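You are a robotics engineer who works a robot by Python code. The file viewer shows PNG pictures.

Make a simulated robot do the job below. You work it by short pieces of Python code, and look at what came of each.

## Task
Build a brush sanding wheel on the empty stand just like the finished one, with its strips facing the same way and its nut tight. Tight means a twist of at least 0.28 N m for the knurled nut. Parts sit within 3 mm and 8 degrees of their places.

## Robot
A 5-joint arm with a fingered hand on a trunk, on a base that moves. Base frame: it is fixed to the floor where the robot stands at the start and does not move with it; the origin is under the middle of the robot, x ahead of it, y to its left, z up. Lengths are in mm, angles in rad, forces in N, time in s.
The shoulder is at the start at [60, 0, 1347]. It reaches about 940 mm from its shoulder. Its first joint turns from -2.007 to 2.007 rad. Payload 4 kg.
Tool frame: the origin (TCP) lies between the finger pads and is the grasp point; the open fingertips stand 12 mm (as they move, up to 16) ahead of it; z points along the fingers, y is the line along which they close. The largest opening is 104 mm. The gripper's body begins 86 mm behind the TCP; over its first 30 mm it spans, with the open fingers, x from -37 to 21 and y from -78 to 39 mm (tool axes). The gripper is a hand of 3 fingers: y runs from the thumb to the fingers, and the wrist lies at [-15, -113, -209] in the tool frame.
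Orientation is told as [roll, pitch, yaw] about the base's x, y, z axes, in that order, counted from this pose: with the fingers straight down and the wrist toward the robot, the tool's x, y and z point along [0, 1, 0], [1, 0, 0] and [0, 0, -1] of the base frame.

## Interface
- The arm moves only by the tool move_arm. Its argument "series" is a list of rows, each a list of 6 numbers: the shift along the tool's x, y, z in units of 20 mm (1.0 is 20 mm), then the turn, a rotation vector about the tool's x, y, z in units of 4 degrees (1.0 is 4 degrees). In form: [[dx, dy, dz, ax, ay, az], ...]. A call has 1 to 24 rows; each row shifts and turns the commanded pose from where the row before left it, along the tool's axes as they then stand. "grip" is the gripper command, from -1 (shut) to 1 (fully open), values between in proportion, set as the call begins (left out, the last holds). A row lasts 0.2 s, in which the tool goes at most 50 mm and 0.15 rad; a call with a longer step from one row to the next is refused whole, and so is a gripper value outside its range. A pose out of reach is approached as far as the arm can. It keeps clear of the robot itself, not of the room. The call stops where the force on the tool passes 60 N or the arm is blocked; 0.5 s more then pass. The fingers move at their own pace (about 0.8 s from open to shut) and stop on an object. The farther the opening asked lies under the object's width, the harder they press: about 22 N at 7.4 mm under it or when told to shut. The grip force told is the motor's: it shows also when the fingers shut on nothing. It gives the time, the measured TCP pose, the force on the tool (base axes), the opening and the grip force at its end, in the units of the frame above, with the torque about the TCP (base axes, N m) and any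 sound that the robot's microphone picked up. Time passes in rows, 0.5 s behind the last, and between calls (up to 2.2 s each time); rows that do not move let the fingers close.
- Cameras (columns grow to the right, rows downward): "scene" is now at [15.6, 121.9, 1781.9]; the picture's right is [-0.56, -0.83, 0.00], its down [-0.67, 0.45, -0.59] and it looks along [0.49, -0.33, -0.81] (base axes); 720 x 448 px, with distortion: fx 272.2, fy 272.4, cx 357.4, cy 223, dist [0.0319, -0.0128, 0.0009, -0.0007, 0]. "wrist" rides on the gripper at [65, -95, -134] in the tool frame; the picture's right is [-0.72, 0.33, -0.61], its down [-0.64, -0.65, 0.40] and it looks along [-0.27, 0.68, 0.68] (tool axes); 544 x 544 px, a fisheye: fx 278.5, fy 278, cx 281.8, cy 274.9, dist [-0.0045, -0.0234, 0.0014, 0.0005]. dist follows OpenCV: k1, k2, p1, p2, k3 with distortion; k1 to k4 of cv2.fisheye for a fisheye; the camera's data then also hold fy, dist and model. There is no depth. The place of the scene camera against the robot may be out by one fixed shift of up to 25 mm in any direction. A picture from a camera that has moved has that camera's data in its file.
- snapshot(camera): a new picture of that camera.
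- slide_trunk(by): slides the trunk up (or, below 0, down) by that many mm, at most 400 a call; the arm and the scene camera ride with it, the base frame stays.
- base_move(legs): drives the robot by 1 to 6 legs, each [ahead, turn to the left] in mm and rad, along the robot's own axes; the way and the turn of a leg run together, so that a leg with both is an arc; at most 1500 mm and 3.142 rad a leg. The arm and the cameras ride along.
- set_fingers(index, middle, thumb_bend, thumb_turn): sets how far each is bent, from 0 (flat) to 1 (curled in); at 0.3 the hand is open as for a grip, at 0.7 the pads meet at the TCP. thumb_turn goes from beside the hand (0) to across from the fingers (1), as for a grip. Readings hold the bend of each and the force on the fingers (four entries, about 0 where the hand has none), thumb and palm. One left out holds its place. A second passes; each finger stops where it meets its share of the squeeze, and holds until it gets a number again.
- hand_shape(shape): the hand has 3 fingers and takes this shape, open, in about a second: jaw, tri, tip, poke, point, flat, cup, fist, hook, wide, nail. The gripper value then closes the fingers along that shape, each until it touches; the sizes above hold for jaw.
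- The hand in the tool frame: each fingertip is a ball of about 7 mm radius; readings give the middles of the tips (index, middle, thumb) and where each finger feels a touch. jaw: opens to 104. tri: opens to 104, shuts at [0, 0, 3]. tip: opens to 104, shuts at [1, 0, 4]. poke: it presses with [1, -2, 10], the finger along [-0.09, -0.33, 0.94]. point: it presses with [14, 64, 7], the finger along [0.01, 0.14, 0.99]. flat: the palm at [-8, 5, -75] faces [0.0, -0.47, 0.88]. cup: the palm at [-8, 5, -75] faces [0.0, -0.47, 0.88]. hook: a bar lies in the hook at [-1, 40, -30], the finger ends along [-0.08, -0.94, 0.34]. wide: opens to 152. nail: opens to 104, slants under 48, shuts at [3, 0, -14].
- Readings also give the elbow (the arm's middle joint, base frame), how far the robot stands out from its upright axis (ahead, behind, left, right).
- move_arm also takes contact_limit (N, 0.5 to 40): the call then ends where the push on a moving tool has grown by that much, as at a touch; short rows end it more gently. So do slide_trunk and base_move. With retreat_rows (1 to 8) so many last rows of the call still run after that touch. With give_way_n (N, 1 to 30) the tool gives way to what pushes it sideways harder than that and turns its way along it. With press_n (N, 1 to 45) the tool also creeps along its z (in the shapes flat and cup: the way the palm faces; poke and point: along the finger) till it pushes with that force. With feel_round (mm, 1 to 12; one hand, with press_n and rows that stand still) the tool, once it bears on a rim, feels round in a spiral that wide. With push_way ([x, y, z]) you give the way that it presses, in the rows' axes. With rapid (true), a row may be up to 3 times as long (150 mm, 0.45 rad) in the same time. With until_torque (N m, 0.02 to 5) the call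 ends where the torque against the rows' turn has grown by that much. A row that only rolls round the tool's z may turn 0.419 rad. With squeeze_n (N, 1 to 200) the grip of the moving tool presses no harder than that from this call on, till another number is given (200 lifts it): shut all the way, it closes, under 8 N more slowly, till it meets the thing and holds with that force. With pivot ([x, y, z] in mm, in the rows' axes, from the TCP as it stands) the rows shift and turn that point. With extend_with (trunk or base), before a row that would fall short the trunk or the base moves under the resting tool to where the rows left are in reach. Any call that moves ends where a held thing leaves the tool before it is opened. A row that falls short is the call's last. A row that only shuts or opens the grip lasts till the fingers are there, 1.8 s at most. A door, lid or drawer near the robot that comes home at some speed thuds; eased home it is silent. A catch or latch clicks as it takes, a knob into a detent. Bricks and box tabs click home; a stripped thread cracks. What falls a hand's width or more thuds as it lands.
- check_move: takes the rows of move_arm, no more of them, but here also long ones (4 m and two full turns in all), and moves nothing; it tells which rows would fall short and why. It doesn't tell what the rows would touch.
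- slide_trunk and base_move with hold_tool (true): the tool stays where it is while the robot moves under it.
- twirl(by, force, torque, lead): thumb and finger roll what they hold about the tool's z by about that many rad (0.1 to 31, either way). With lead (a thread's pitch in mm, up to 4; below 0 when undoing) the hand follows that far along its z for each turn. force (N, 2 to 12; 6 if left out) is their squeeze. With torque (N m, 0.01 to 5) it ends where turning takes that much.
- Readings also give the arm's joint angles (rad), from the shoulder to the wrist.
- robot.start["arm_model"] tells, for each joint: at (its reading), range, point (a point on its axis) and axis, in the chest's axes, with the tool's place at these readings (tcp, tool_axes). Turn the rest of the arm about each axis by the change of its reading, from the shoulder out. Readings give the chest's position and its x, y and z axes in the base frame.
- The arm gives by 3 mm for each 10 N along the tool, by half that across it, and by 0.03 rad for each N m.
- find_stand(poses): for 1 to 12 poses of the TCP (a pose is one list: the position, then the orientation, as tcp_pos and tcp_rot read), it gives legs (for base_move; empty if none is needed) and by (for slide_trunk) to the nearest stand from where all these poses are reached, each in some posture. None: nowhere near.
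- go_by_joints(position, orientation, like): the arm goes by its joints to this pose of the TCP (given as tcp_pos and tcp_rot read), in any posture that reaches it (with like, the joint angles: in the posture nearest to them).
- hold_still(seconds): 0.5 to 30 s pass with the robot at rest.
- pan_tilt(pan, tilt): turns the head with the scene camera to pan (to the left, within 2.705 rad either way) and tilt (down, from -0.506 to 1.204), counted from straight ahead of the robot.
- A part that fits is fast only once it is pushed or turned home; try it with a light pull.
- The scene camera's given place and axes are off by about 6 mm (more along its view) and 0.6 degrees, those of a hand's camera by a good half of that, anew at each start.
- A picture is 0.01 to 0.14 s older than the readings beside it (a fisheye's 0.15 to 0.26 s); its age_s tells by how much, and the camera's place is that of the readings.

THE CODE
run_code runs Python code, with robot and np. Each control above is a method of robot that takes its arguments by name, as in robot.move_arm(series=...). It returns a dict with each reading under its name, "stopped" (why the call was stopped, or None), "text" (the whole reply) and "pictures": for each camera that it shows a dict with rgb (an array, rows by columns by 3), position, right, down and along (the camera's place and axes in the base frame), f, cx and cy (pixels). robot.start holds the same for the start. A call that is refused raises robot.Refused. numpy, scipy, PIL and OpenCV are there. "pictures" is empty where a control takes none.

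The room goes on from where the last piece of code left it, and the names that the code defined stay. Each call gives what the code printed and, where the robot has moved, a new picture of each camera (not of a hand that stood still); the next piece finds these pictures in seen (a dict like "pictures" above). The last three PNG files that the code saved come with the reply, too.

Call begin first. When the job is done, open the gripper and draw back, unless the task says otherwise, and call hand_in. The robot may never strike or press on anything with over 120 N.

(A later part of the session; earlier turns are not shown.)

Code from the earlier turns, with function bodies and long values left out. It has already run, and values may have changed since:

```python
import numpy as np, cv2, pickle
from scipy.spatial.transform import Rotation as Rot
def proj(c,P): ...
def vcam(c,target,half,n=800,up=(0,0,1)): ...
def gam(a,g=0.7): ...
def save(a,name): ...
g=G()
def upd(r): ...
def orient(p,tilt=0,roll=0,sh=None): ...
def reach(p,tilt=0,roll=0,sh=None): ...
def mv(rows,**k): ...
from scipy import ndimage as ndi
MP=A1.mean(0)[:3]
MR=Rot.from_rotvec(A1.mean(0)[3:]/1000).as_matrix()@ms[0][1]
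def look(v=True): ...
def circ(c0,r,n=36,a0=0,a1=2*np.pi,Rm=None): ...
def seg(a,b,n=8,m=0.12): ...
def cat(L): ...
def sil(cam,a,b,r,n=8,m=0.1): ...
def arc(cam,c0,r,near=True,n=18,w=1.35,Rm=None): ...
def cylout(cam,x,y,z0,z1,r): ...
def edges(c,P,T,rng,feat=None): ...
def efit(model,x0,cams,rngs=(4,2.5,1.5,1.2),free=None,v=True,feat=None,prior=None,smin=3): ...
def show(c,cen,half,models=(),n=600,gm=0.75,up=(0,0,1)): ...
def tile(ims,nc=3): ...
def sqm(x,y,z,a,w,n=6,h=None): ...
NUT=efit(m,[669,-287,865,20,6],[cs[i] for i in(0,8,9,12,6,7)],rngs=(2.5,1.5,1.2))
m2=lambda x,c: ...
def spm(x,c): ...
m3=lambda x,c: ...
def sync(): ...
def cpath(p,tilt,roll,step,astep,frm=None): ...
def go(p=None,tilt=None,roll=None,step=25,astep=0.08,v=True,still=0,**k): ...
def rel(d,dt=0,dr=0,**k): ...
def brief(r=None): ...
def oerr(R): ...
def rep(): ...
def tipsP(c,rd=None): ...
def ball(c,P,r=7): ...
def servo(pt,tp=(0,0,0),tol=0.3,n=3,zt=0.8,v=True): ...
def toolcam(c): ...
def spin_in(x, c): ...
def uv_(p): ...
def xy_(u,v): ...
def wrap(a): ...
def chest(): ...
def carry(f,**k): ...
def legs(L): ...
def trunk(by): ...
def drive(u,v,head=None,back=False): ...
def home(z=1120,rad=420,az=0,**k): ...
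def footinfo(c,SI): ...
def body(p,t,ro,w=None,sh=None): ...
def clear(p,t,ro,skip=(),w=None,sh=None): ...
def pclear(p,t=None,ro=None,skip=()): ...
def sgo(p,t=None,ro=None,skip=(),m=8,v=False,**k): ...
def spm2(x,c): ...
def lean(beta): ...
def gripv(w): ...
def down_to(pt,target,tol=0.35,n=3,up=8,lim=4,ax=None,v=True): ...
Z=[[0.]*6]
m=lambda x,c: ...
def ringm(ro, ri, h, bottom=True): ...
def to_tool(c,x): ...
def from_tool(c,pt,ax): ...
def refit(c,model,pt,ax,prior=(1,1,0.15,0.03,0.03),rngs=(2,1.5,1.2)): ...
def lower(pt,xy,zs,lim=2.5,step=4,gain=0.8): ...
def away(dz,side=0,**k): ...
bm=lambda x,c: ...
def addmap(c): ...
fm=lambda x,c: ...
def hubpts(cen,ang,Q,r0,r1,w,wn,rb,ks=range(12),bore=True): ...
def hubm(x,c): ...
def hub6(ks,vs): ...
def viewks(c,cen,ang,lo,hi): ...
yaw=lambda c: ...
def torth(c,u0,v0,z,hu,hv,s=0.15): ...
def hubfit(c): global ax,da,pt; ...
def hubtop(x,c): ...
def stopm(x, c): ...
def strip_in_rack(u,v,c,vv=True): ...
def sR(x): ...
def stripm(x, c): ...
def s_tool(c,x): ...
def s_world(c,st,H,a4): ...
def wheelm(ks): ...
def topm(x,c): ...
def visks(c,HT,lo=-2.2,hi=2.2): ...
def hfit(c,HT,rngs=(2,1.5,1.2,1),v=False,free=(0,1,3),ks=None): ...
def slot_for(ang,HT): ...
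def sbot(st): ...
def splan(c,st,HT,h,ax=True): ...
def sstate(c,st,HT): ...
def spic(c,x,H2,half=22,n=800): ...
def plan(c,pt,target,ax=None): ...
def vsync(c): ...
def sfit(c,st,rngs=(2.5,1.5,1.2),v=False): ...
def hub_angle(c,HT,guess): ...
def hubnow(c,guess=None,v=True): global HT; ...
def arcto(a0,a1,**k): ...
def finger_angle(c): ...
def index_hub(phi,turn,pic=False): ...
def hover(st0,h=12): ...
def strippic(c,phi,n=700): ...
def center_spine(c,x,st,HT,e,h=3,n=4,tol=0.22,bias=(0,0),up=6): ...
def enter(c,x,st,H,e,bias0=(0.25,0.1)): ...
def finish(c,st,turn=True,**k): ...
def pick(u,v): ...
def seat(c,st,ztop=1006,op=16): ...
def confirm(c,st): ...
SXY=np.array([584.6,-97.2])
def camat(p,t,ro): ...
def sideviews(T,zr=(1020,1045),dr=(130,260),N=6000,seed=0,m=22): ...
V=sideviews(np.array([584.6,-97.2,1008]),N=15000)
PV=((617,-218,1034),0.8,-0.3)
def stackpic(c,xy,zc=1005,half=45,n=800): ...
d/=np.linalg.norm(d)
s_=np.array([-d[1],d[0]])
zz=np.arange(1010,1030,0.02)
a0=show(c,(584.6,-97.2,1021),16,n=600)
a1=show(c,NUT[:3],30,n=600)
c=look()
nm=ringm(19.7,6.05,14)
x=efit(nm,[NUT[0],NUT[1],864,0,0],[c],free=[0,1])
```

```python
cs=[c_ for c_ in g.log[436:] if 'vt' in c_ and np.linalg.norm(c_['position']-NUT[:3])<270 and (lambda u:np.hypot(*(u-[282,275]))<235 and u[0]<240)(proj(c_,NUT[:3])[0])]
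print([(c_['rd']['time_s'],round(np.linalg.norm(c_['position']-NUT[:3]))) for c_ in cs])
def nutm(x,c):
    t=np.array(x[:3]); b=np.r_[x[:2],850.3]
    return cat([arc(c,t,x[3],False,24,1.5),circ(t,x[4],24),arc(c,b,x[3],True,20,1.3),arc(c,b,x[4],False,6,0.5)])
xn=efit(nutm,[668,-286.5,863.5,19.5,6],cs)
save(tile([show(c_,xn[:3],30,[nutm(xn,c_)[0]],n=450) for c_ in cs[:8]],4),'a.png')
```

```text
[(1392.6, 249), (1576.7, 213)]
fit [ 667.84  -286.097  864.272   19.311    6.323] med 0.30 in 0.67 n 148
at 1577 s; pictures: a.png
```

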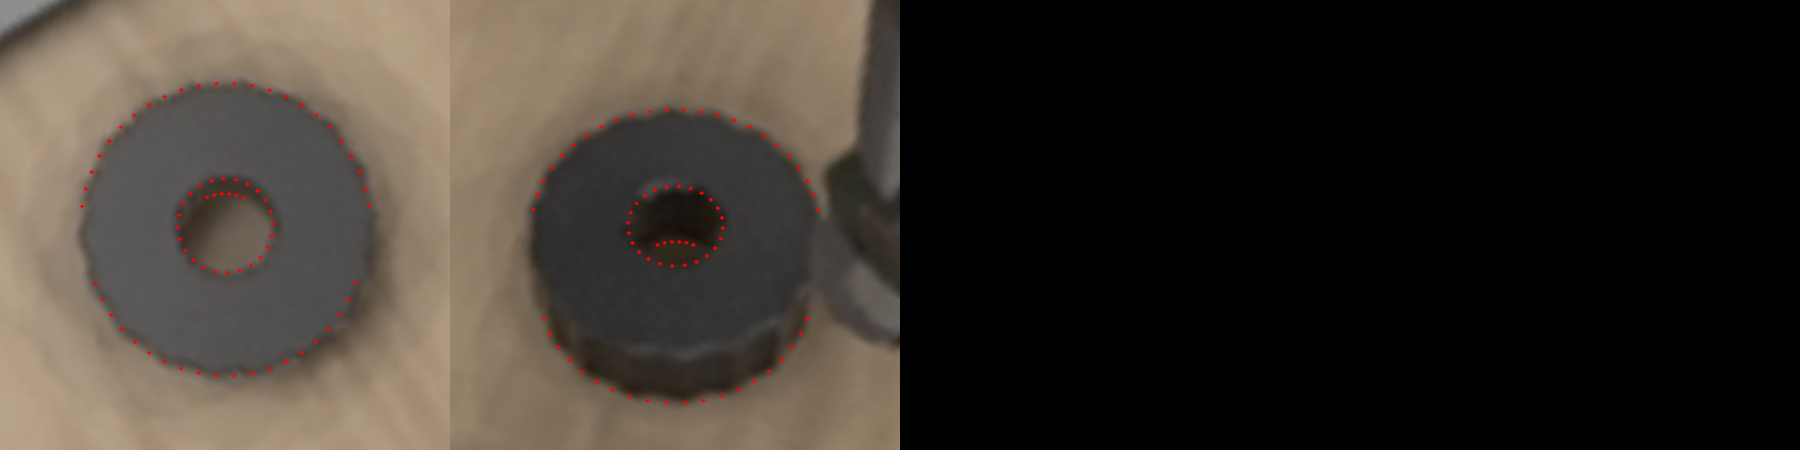

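```python
GT=np.array([-0.8,-1.5,3.2])
def nutr(x,c):
    Q=Rot.from_rotvec([x[3],x[4],0]).as_matrix(); t=np.array(x[:3]); b=t-Q[:,2]*13.9
    return cat([circ(t,19.3,44,Rm=Q),circ(t,6.3,24,Rm=Q),arc(c,b,19.3,True,20,1.3,Rm=Q)])
mv(Z*2,grip=gripv(50))
d,_=plan(c,GT,(xn[0],xn[1],885)); rel(d[:3],step=10,v=False,contact_limit=2); c=look(False); x=efit(nutr,[xn[0],xn[1],864.2,0,0],[c],free=[0,1])
c=down_to(GT,(xn[0],xn[1],869),lim=2,tol=0.5); x=efit(nutr,x,[c],free=[0,1])
c=lower(GT,x[:2],[862,857.8],lim=1.5,step=2,gain=0.5); x=efit(nutr,x,[c],free=[0,1]); print(to_tool(c,x)); brief()
save(show(c,x[:3],40,[nutr(x,c)[0]],n=700),'a.png')
```

```text
fit [ 667.841 -286.188  864.2      0.       0.   ] med 0.47 in 0.52 n 84
  err [-0.53  0.19  0.99] ncc 0.98
  err [-0.26 -0.95  0.34] ncc 0.98
  err [ 0.17  0.21 -0.03] ncc 0.98
fit [ 667.462 -285.969  864.2      0.       0.   ] med 0.48 in 0.52 n 88
  at [ 667.14 -285.97  862.11] F [0.0, 0.3, -0.3] w 49.0 [0.0, 0.0, 0.0, 0.0, 0.0, 0.0]
t 1589.1 p [668.9, -286.4, 861.5] F [-1.0, -0.4, 1.1] M [-0.02, -0.01, -0.03] w 49.5 gf 0.0 ff [0.6, 0.0, 0.0, 0.1, 0.0, 0.0] stop: stopped in row 5: the force on the tool changed by as much as was aske mean force: [0.27, -0.18, -0.1] touch: [[3.4, 35.3, 12.0], None, None]
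  at [ 668.11 -286.96  858.08] F [-0.6, 0.3, 0.6] w 49.5 [0.2, 0.0, 0.0, 0.1, 0.1, 0.0]
fit [ 668.174 -286.304  864.2      0.       0.   ] med 0.51 in 0.49 n 88
(array([-0.179, -1.607, -2.924]), array([-0.005, -0.001, -1.   ]))
t 1589.6 p [668.9, -286.4, 861.5] F [-0.6, 0.3, 0.6] M [0.01, 0.0, -0.01] w 49.5 gf 0.2 ff [0.2, 0.0, 0.0, 0.1, 0.1, 0.0] stop:  mean force: [-0.25, -0.11, 0.61]
at 1590 s; pictures: scene, wrist, a.png
```

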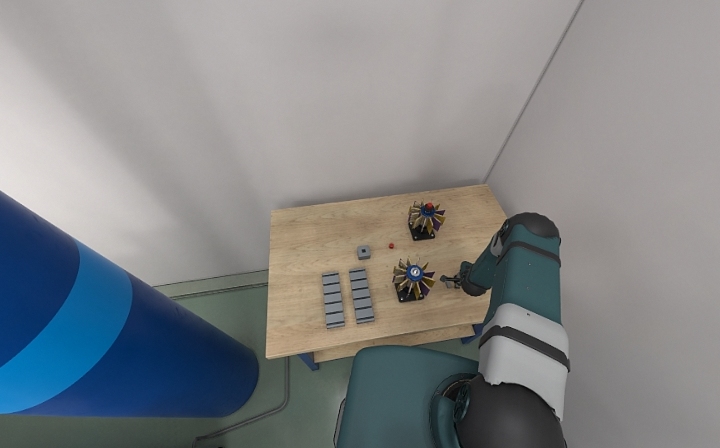

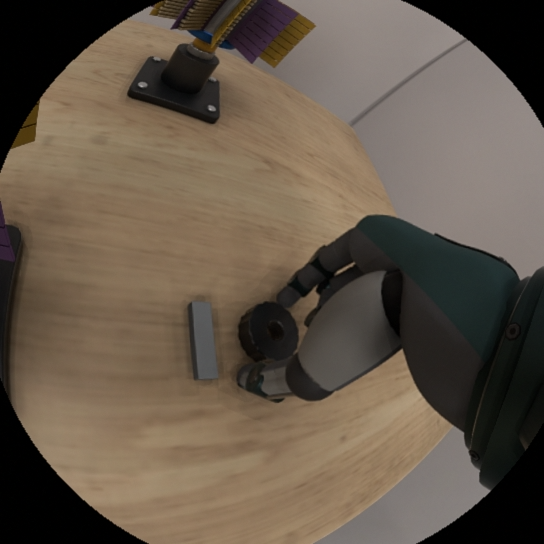

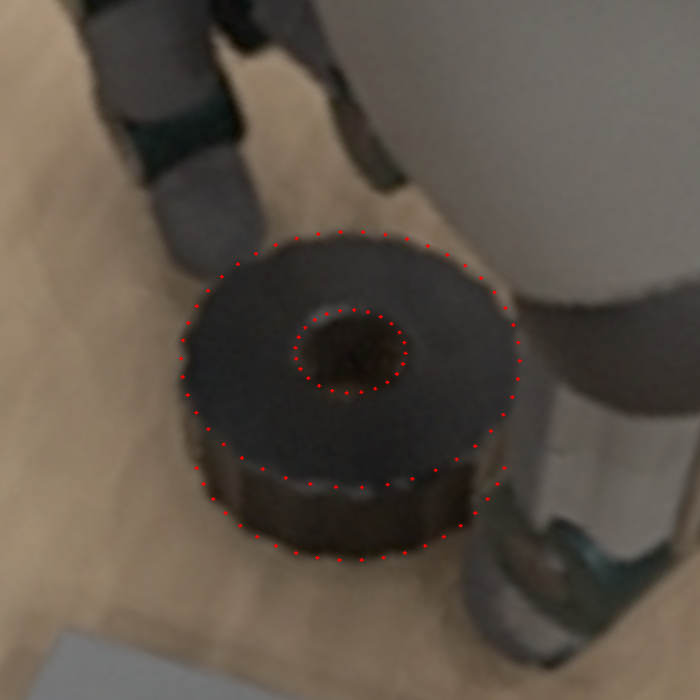

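```python
mv(Z*6,grip=-1,squeeze_n=7); brief(); print(g.r['fingertips'])
c=look(False); x=efit(nutr,x,[c],prior=(1,1,0.1,0.02,0.02)); pt,ax=to_tool(c,x); print(pt,ax); ims=[show(c,c['vt'][0]+c['vt'][1]@pt,35,[nutr(x,c)[0]],n=560)]
rel((0,0,12),step=3,v=False); c=look(False); x,p_,a_=refit(c,nutr,pt,ax,prior=(1,1,0.15,0.1,0.1)); print(p_,a_); brief(); ims.append(show(c,c['vt'][0]+c['vt'][1]@pt,35,[nutr(x,c)[0]],n=560))
rel((0,-50,5),step=10,v=False); rel((0,50,0),step=10,v=False); rel((0,-50,0),step=10,v=False); c=look(False); x,p_,a_=refit(c,nutr,pt,ax,prior=(1,1,0.15,0.1,0.1)); print(p_,a_); brief(); ims.append(show(c,c['vt'][0]+c['vt'][1]@pt,35,[nutr(x,c)[0]],n=560))
save(tile(ims,3),'a.png')
```

```text
t 1591.5 p [669.0, -286.4, 861.4] F [0.4, -0.7, 1.0] M [-0.01, 0.0, -0.04] w 35.1 gf 7.2 ff [6.1, 0.0, 0.0, 0.0, 5.8, 0.1] stop:  mean force: [-0.01, 0.02, 0.25] touch: [[-0.7, 21.3, 4.8], None, [1.4, -20.5, 2.8]]
[[-0.5, 24.9, 3.9], [-8.4, -3.5, -55.5], [-0.4, -25.4, 2.9]]
fit [ 667.691 -286.549  864.19     0.001    0.055] med 0.38 in 0.58 n 86
[-0.648 -2.07  -3.029] [ 0.008  0.052 -0.999]
fit [ 667.254 -286.615  876.46     0.018    0.013] med 0.29 in 0.61 n 89
[-1.069 -2.613 -3.033] [-0.019  0.016 -1.   ]
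t 1593.6 p [669.6, -285.3, 873.1] F [-0.8, -0.4, -1.1] M [-0.01, -0.01, 0.0] w 35.1 gf 6.9 ff [5.8, 0.0, 0.0, 0.0, 5.7, 0.0] stop:  mean force: [-0.04, 0.18, -0.49] touch: [[-1.0, 19.7, 4.3], None, [0.9, -19.5, 2.7]]
fit [ 666.708 -336.58   880.563    0.013    0.034] med 0.31 in 0.61 n 89
[-1.098 -2.324 -2.977] [-0.003  0.033 -0.999]
t 1598.6 p [670.1, -334.6, 879.4] F [-1.0, -0.4, 0.8] M [0.02, 0.03, -0.02] w 35.0 gf 7.0 ff [5.7, 0.0, 0.0, 0.1, 5.7, 0.1] stop:  mean force: [-0.07, 0.15, -0.27] touch: [[-0.9, 20.2, 3.7], None, [-0.9, -20.6, 3.2]]
at 1599 s; pictures: scene, wrist, a.png
```

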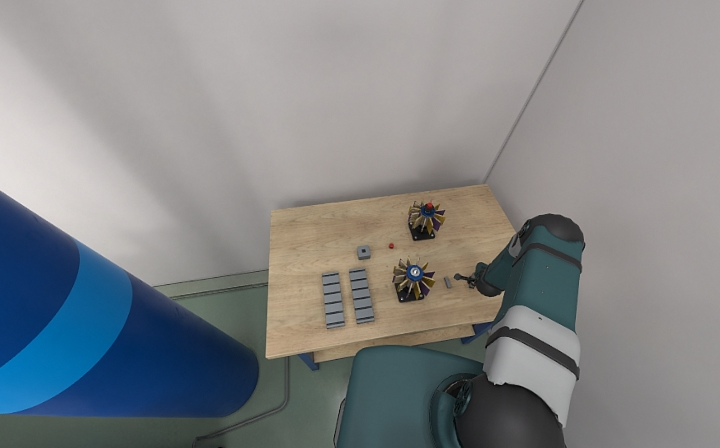

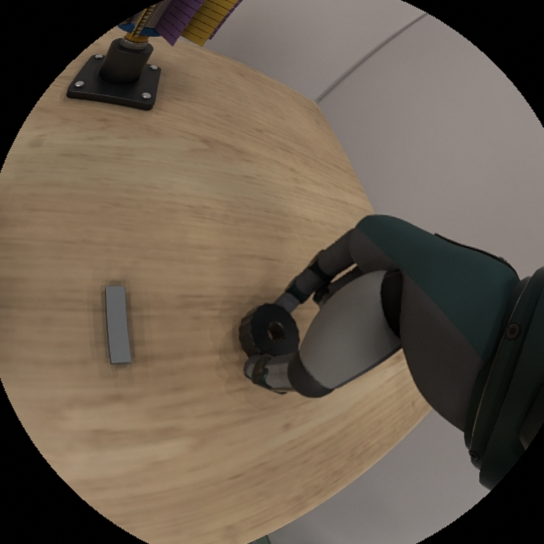

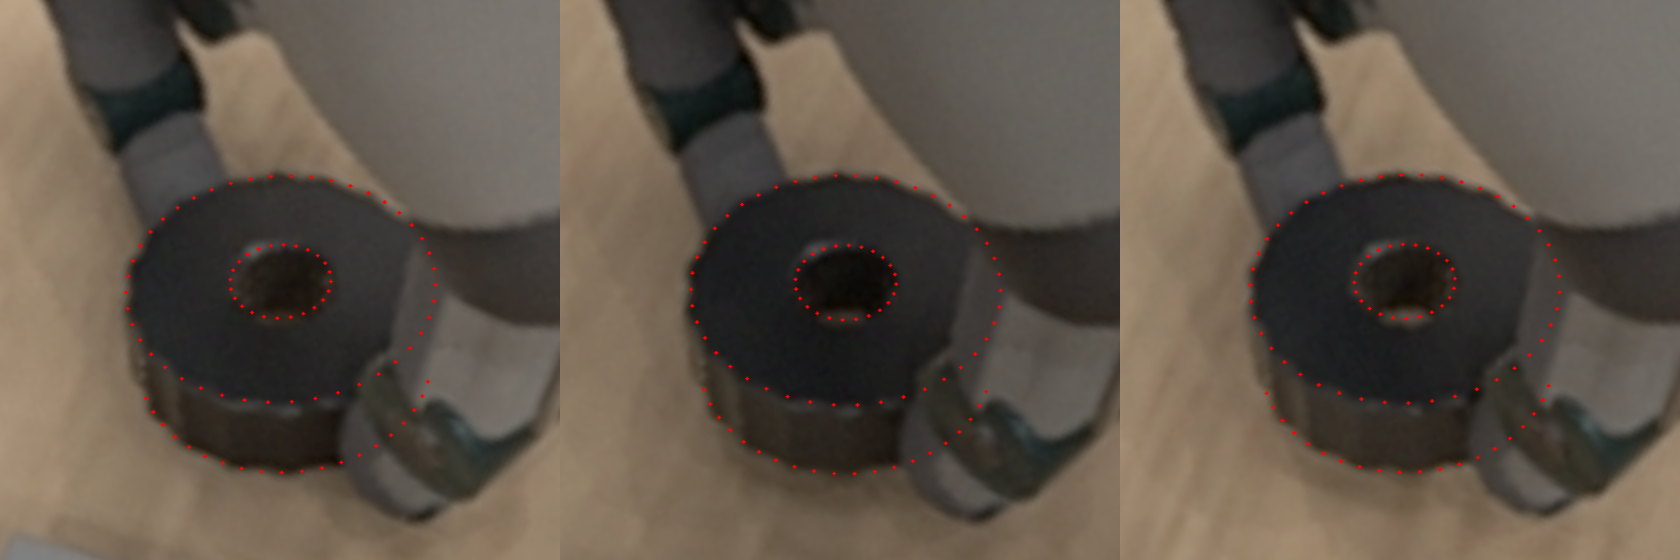

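```python
pt=np.array([-1.0,-2.4,-3.0]); ax=np.array([-0.005,0.01,-1.0])
r=sgo((640,-250,1062),step=12); assert not r['stopped']
r=sgo((610,-130,1062),step=12,m=0); assert not r['stopped']
c1=look(); x,p_,a_=refit(c1,nutr,pt,ax,prior=(1,1,0.15,0.1,0.1)); print(p_,a_); brief()
def tipm(x,c):
    return cat([circ((x[0],x[1],1033.4),4.93,24),sil(c,(x[0],x[1],1016),(x[0],x[1],1030),5.85,8),arc(c,(x[0],x[1],1008.3),16,True,16),arc(c,(x[0],x[1],1001),29.4,False,16,1.5)])
xs=efit(tipm,SXY,[c1])
save(show(c1,(584.6,-97.2,1020),45,[tipm(xs,c1)[0]],n=800),'a.png')
```

```text
loc ncc 0.98 n 21171 d [-0.   0.5 -1.7  1.2 -0.8  0.9] tcp [ 609.08 -128.56 1061.87] [-0.005 -0.     0.075]
fit [ 606.628 -129.255 1064.85     0.025    0.028] med 0.36 in 0.60 n 87
[-0.524 -2.494 -2.977] [-0.032  0.027 -0.999]
t 1605.7 p [610.4, -130.2, 1062.6] F [-0.3, 0.4, -0.2] M [0.01, 0.02, 0.0] w 35.9 gf 7.3 ff [5.7, 0.1, 0.2, 0.0, 5.7, 0.0] stop:  mean force: [-0.21, -0.02, -0.49] touch: [[-1.1, 20.1, 4.5], None, [1.0, -20.8, 3.1]]
fit [584.249 -96.944] med 0.27 in 0.80 n 70
at 1606 s; pictures: scene, wrist, a.png
```

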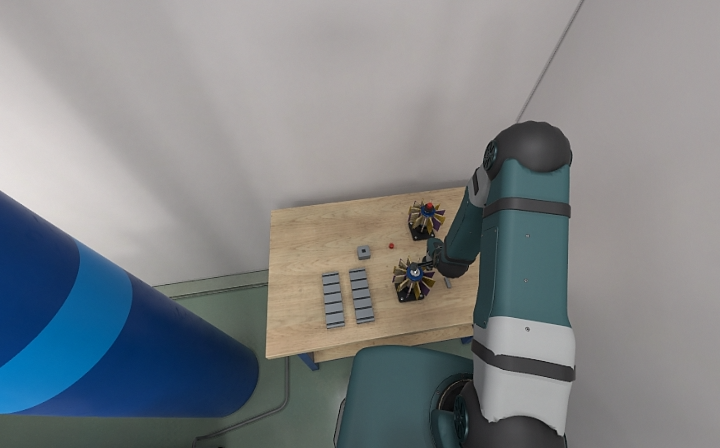

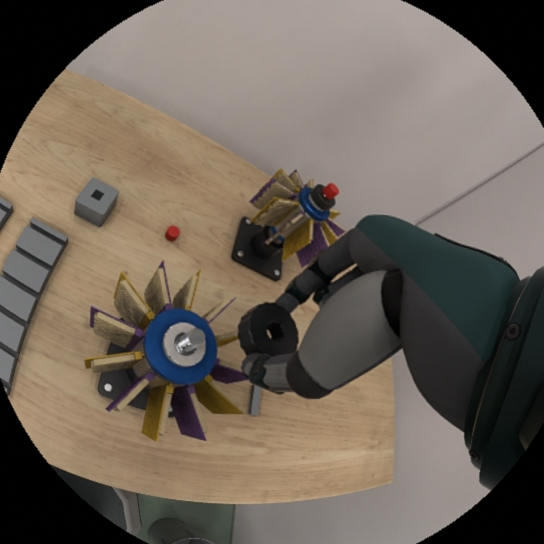

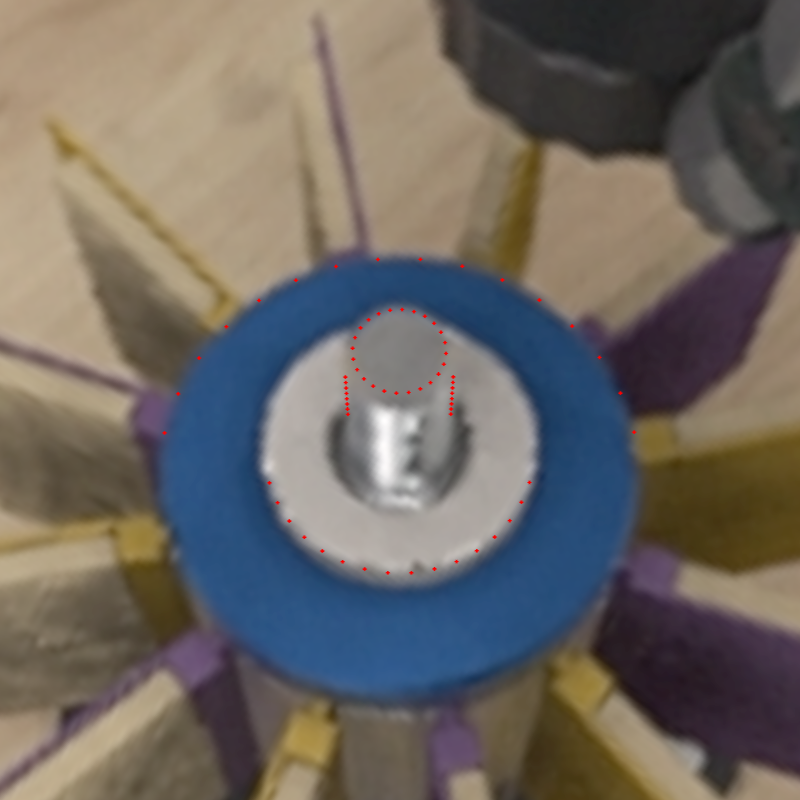

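```python
SXY=np.array([584.4,-97.05]); pt=np.array([-0.8,-2.4,-3.0]); pb=pt+[0,0,13.9]
d,_=plan(c1,pb,np.r_[SXY,1046]); rel(d[:3],step=8,v=False)
c=down_to(pb,np.r_[SXY,1036],ax=np.array([0,0,-1.]),tol=0.4,lim=2,n=4,up=6); x,p_,a_=refit(c,nutr,pt,ax,prior=(1,1,0.15,0.1,0.1)); print(p_,a_); a0=show(c,x[:3],35,[nutr(x,c)[0]],n=700)
r=rel((0,0,-8),step=0.7,contact_limit=2.5); c=look(); print(c['vt'][0]+c['vt'][1]@pb); x,p_,a_=refit(c,nutr,pt,ax,prior=(1,1,0.15,0.1,0.1)); print(p_,a_); brief()
save(tile([a0,show(c,x[:3],35,[nutr(x,c)[0]],n=700)],2),'a.png')
```

```text
err [ 0.28 -0.47 -0.1 ] ncc 0.98
  err [-0.44  0.83 -0.02] ncc 0.98
  err [-0.07 -0.48 -0.52] ncc 0.98
  err [0.32 0.28 0.39] ncc 0.98
fit [ 582.804  -97.393 1049.528    0.044   -0.014] med 0.40 in 0.58 n 90
[-0.715 -3.642 -3.019] [-0.044 -0.019 -0.999]
t 1617.9 p [586.9, -96.0, 1039.4] F [0.5, 0.3, -0.6] M [-0.03, -0.02, -0.03] w 35.1 gf 6.9 ff [5.5, 0.0, 0.0, 0.1, 5.5, 0.1] stop:  touch: [[-0.9, 20.1, 3.2], None, [0.9, -20.5, 2.9]]
loc ncc 0.98 n 22053 d [-0.5  0.4 -0.8  0.3 -1.7  0.7] tcp [ 587.12  -95.32 1038.39] [-0.002 -0.002  0.153]
[ 584.892  -96.503 1027.49 ]
fit [ 583.96   -96.78  1041.393    0.024    0.014] med 0.40 in 0.62 n 89
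[-0.964 -3.338 -3.005] [-0.028  0.012 -1.   ]
t 1618.4 p [586.9, -96.0, 1039.4] F [0.2, -1.0, 0.0] M [0.03, 0.0, 0.02] w 34.8 gf 7.3 ff [5.5, 0.0, 0.0, 0.1, 5.4, 0.1] stop:  mean force: [0.09, -0.14, -0.42] touch: [[-1.0, 20.4, 4.2], None, [0.8, -20.2, 3.7]]
at 1618 s; pictures: scene, wrist, a.png
```

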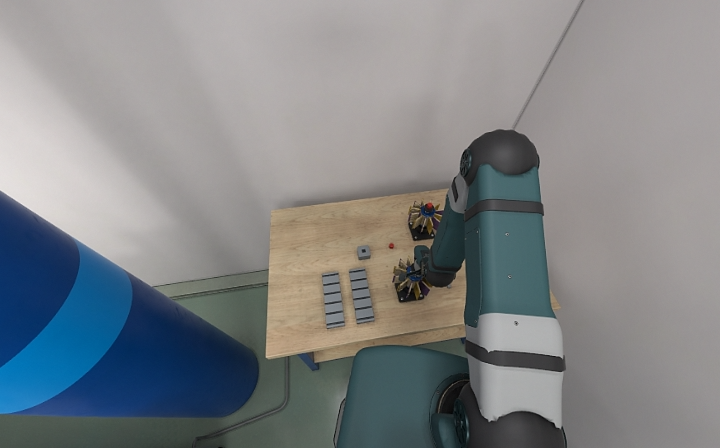

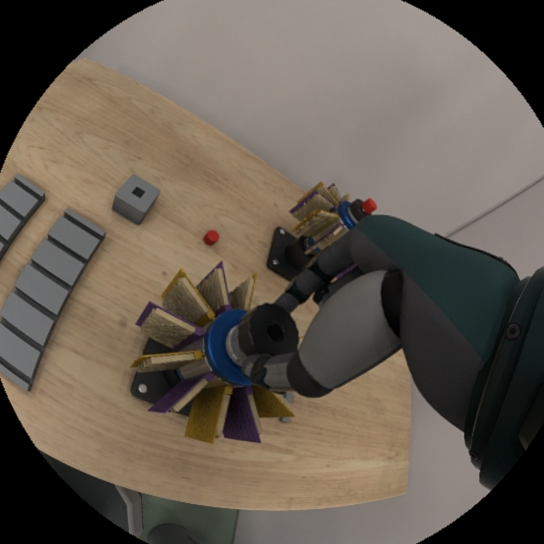

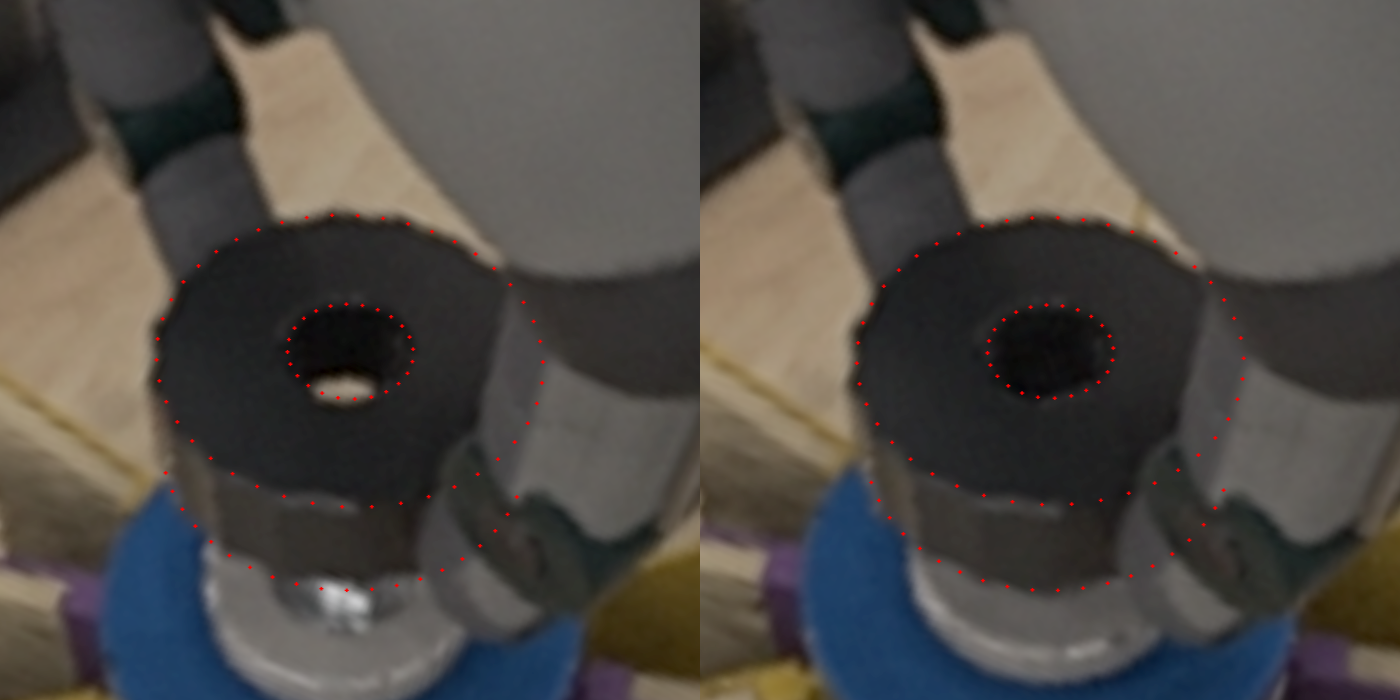

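```python
r=rel((0,0,-10),step=0.7,contact_limit=2.5,still=2); c=look(); print(c['vt'][0]+c['vt'][1]@pb); x,p_,a_=refit(c,nutr,pt,ax,prior=(1,1,0.15,0.1,0.1)); print(p_,a_); brief()
save(show(c,x[:3],35,[nutr(x,c)[0]],n=700),'a.png')
```

```text
t 1622.3 p [588.1, -95.9, 1028.0] F [-0.6, -1.7, -2.3] M [-0.03, 0.0, -0.03] w 34.6 gf 7.0 ff [5.2, 0.1, 0.0, 0.1, 5.6, 0.1] stop: stopped in row 17: the force on the tool changed by as much as was ask mean force: [-0.48, -0.23, -1.67] touch: [[-1.3, 20.1, 4.5], None, [0.8, -20.1, 3.2]]
loc ncc 0.98 n 22704 d [ 0.6  0.  -0.2 -1.4 -0.9  1.6] tcp [ 587.37  -95.59 1027.09] [-0.002 -0.001  0.153]
[ 585.136  -96.768 1016.187]
fit [ 584.085  -96.754 1030.087    0.043    0.024] med 0.30 in 0.64 n 90
[-0.66  -3.416 -3.002] [-0.049  0.018 -0.999]
t 1622.8 p [588.1, -95.9, 1028.0] F [0.0, -0.4, -2.5] M [0.01, 0.01, 0.0] w 34.6 gf 6.8 ff [5.1, 0.1, 0.0, 0.0, 5.6, 0.1] stop:  mean force: [-0.34, -0.7, -1.34] touch: [[-1.7, 20.0, 3.8], None, [1.0, -20.1, 3.1]]
at 1623 s; pictures: scene, wrist, a.png
```

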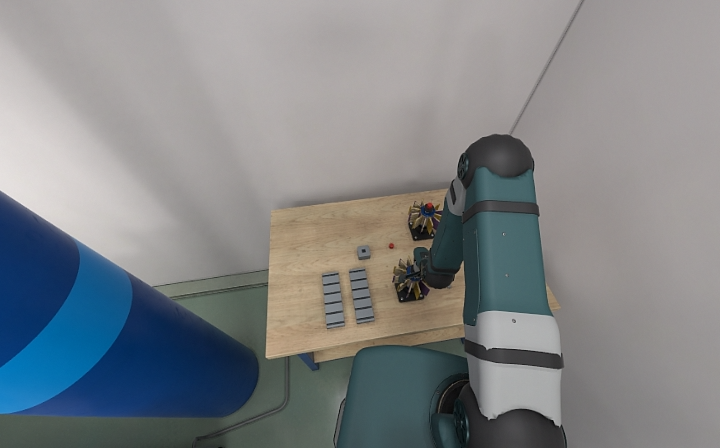

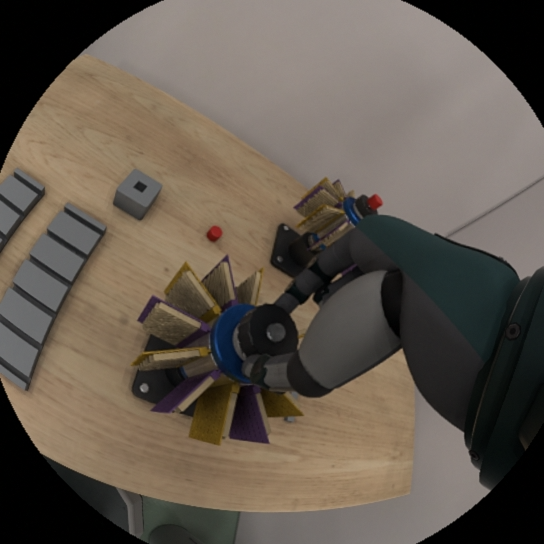

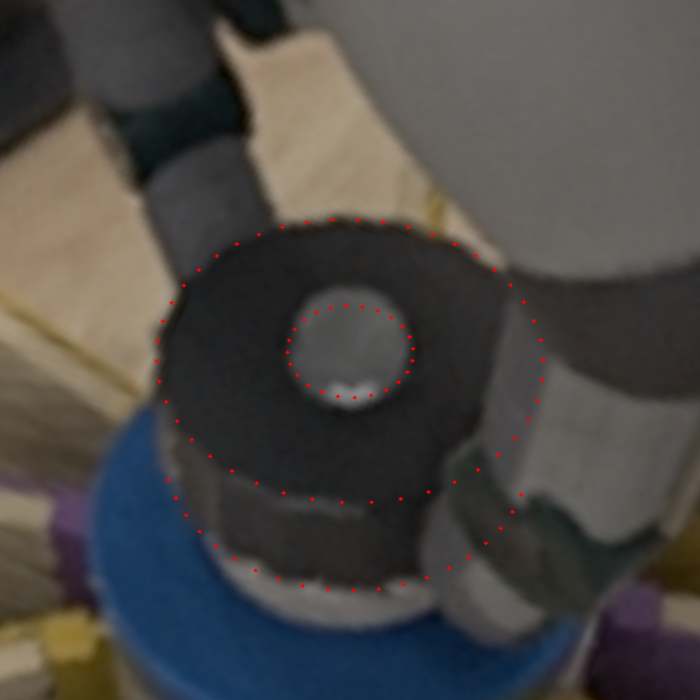

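```python
cb=c
r=upd(robot.twirl(by=3.2,force=6,torque=0.33,lead=1.75)); print(r['text'])
c=look(); vsync(c); x=efit(nutr,[584.3,-96.9,1029.2,0,0],[c],free=[2]); brief()
save(tile([show(cb,(584.4,-97,1022),40,n=700),show(c,(584.4,-97,1022),40,[nutr(x,c)[0]],n=700)],2),'a.png')
```

```text
time_s: 1635.5
tcp_pos: [587.9, -95.5, 1027.2]
tcp_rot: [-0.002, 0.0, 0.153]
contact_force: [-0.7, 0.1, 0.4]
moment: [-0.01, 0.0, 0.02]
gripper_width: 37.0
gripper_force: 0.0
shape: tip
bend: [0.54, 0.95, 0.59, 1.0]
finger forces: [0.1, 0.0, 0.0, 0.1, 0.1, 0.0]
fingertips: [[9.5, 28.3, 3.4], [-9.8, -3.2, -50.9], [-10.0, -28.6, 3.5]]
joint angles: [-0.122, 1.084, 0.0, 2.192, 0.0, -0.78, -0.003]
elbow: [488.4, -130.6, 1593.3]
trunk travel left (down, up): [-980.0, 10.0]
robot x, y, heading: [116.0, -176.1, 0.025]
stands out: [527.0, 286.0, 326.0, 326.0]
chest position: [113.9, -176.0, 1465.9]
chest axes: [[0.9996, 0.0286, 0.0], [-0.0286, 0.9996, -0.0001], [0.0, 0.0001, 1.0]]
head pan, tilt: [0.201, 0.949]
fingers rolled: 3.176
strokes: 6
loc ncc 0.98 n 22830 d [-1.1  0.3 -0.2 -1.8 -0.2  1.1] tcp [ 587.2   -95.36 1026.31] [-0.002 -0.002  0.153]
fit [ 584.3    -96.9   1029.029    0.       0.   ] med 0.55 in 0.45 n 86
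t 1636.2 p [588.0, -95.5, 1027.2] F [-0.3, -0.3, -0.2] M [0.02, 0.0, 0.0] w 41.9 gf 0.0 ff [0.0, 0.0, 0.0, 0.1, 0.0, 0.0] stop:  mean force: [0.14, -0.03, 0.01]
at 1636 s; pictures: scene, wrist, a.png
```

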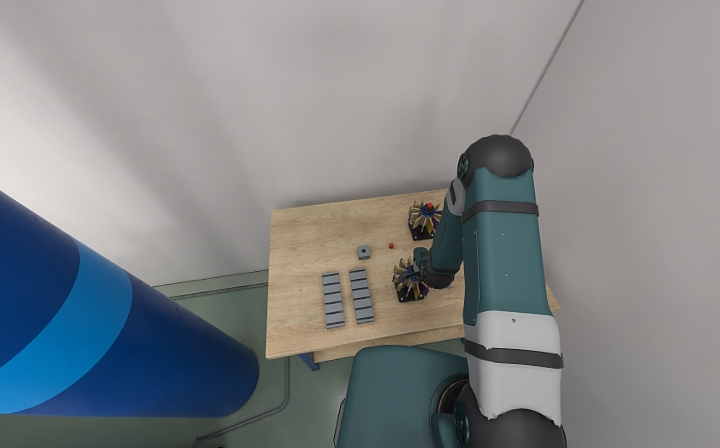

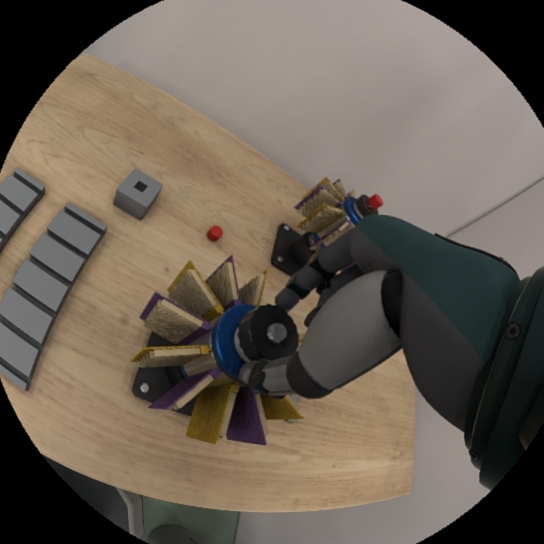

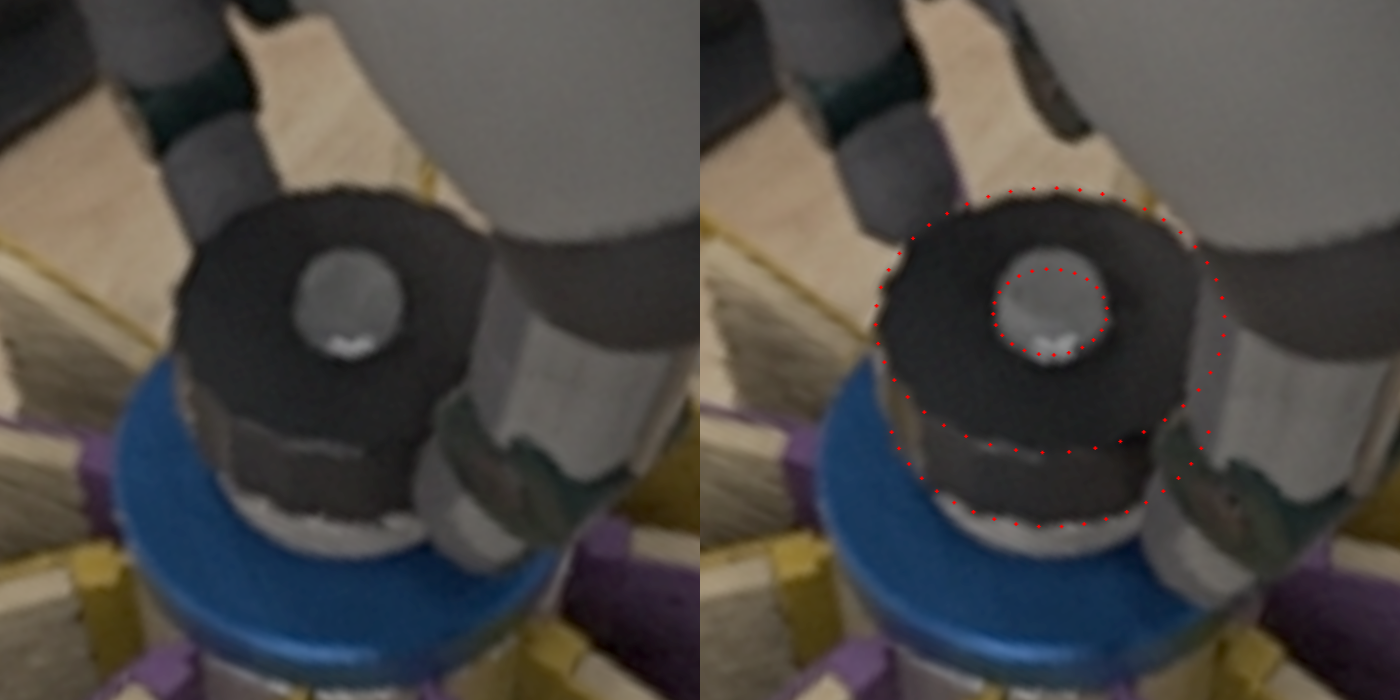

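```python
def tw(by,force=6,torque=0.33,lead=1.75,z0=None):
    global c,x
    cb=c; k=dict(by=by,force=force,torque=torque)
    if lead: k['lead']=lead
    r=upd(robot.twirl(**k)); brief(r); print([l for l in r['text'].split('\n') if l.split(':')[0] not in robot.start])
    c=look(False); vsync(c); z=x[2]-r.get('fingers rolled',0)*1.75/6.283 if z0 is None else z0
    x=efit(nutr,[584.4,-96.9,z,0,0],[c],free=[2]); print('tcp',c['vt'][0], 'nut in tool',to_tool(c,x)[0])
    save(tile([show(cb,(584.4,-97,1018),40,n=700),show(c,(584.4,-97,1018),40,[nutr(x,c)[0]],n=700)],2),'a.png'); return r
r=tw(12.5)
```

```text
t 1678.0 p [588.1, -96.1, 1024.2] F [-0.8, 0.0, 0.0] M [-0.02, 0.0, -0.03] w 35.5 gf 0.1 ff [0.1, 0.0, 0.0, 0.0, 0.0, 0.1] stop:  mean force: [-0.29, -0.26, 0.04] fingers rolled: 12.462 strokes: 20
['mean force: [-0.29, -0.26, 0.04]', 'fingers rolled: 12.462', 'strokes: 20']
fit [ 584.4    -96.9   1022.989    0.       0.   ] med 0.32 in 0.69 n 83
tcp [ 586.961  -95.367 1023.309] nut in tool [-1.124 -2.766  0.318]
at 1679 s; pictures: scene, wrist, a.png
```

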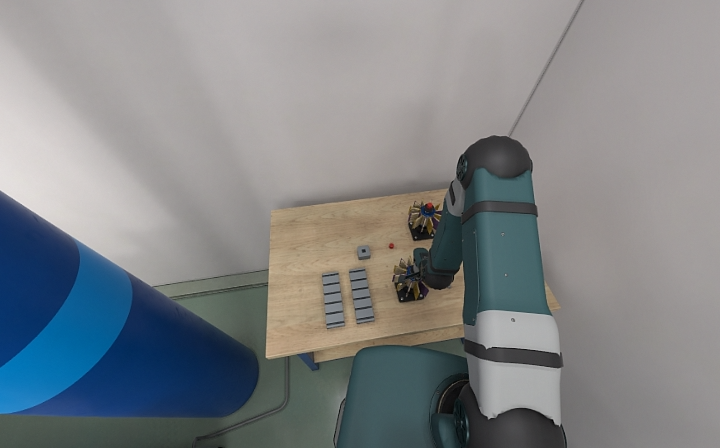

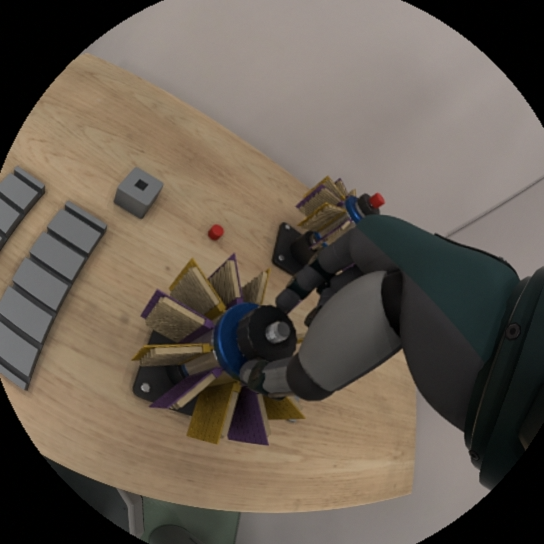

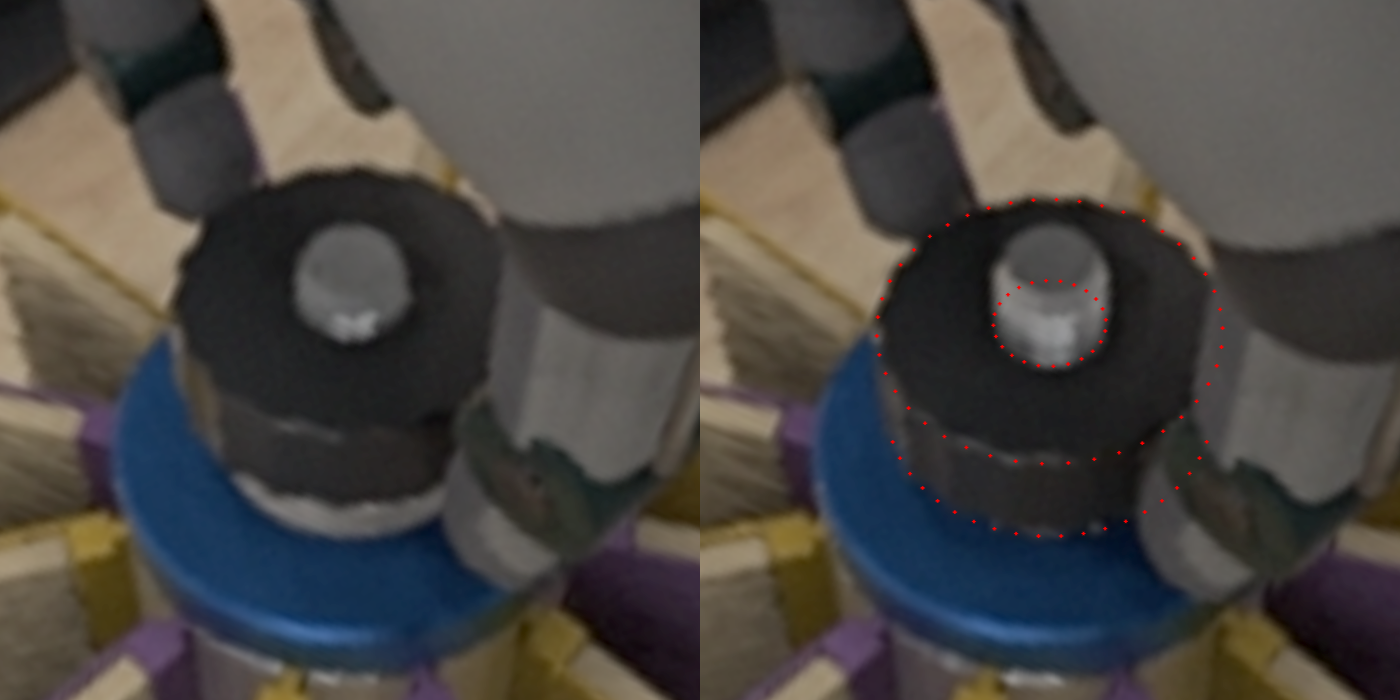

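```python
r=rel((0,0,-3.6),step=1.2,contact_limit=2.5); c=look(); print(to_tool(c,x)[0])
r=tw(5,force=10,torque=0.36,lead=3,z0=1022.4); print(r['text'])
```

```text
t 1679.5 p [588.1, -96.9, 1019.0] F [-1.0, 0.3, 0.2] M [-0.03, 0.0, -0.01] w 42.9 gf 0.1 ff [0.1, 0.0, 0.0, 0.1, 0.0, 0.1] stop: 
loc ncc 0.98 n 23104 d [ 0.4  2.  -0.8  0.  -1.6  0.1] tcp [ 587.52  -96.08 1019.33] [-0.003 -0.002  0.153]
[-0.351 -3.199 -3.668]
t 1700.5 p [587.6, -98.1, 1018.3] F [0.2, 0.5, -0.7] M [0.0, -0.05, 0.02] w 35.8 gf 9.4 ff [9.0, 0.1, 0.1, 0.0, 8.3, 0.1] stop: the wrist has no room to roll mean force: [0.82, -0.18, -0.01] touch: [[0.2, 19.3, 3.7], None, [0.6, -19.4, 3.2]] fingers rolled: 3.7 strokes: 6
['mean force: [0.82, -0.18, -0.01]', 'touch: [[0.2, 19.3, 3.7], -, [0.6, -19.4, 3.2]]', 'fingers rolled: 3.7', 'strokes: 6']
fit [ 584.4    -96.9   1022.195    0.       0.   ] med 0.40 in 0.60 n 80
tcp [ 586.785  -96.138 1017.522] nut in tool [-0.405 -2.463 -4.677]
time_s: 1700.5
tcp_pos: [587.6, -98.1, 1018.3]
tcp_rot: [-0.004, -0.001, 0.153]
contact_force: [0.2, 0.5, -0.7]
mean force: [0.82, -0.18, -0.01]
moment: [0.0, -0.05, 0.02]
gripper_width: 35.8
gripper_force: 9.4
shape: tip
bend: [0.56, 1.0, 0.56, 1.0]
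finger forces: [9.0, 0.1, 0.1, 0.0, 8.3, 0.1]
fingertips: [[0.4, 24.1, 3.6], [-9.2, -1.7, -57.9], [0.5, -25.8, 2.8]]
touch: [[0.2, 19.3, 3.7], -, [0.6, -19.4, 3.2]]
joint angles: [-0.12, 1.112, 0.0, 2.175, 0.0, -0.792, -0.003]
elbow: [492.8, -126.8, 1581.1]
trunk travel left (down, up): [-980.0, 10.0]
robot x, y, heading: [116.0, -176.1, 0.025]
stands out: [523.0, 286.0, 326.0, 326.0]
chest position: [114.2, -176.0, 1465.9]
chest axes: [[0.9996, 0.0286, -0.0002], [-0.0286, 0.9996, -0.0001], [0.0002, 0.0001, 1.0]]
head pan, tilt: [0.201, 0.949]
fingers rolled: 3.7
strokes: 6
stopped: the wrist has no room to roll
at 1701 s; pictures: scene, wrist, a.png
```

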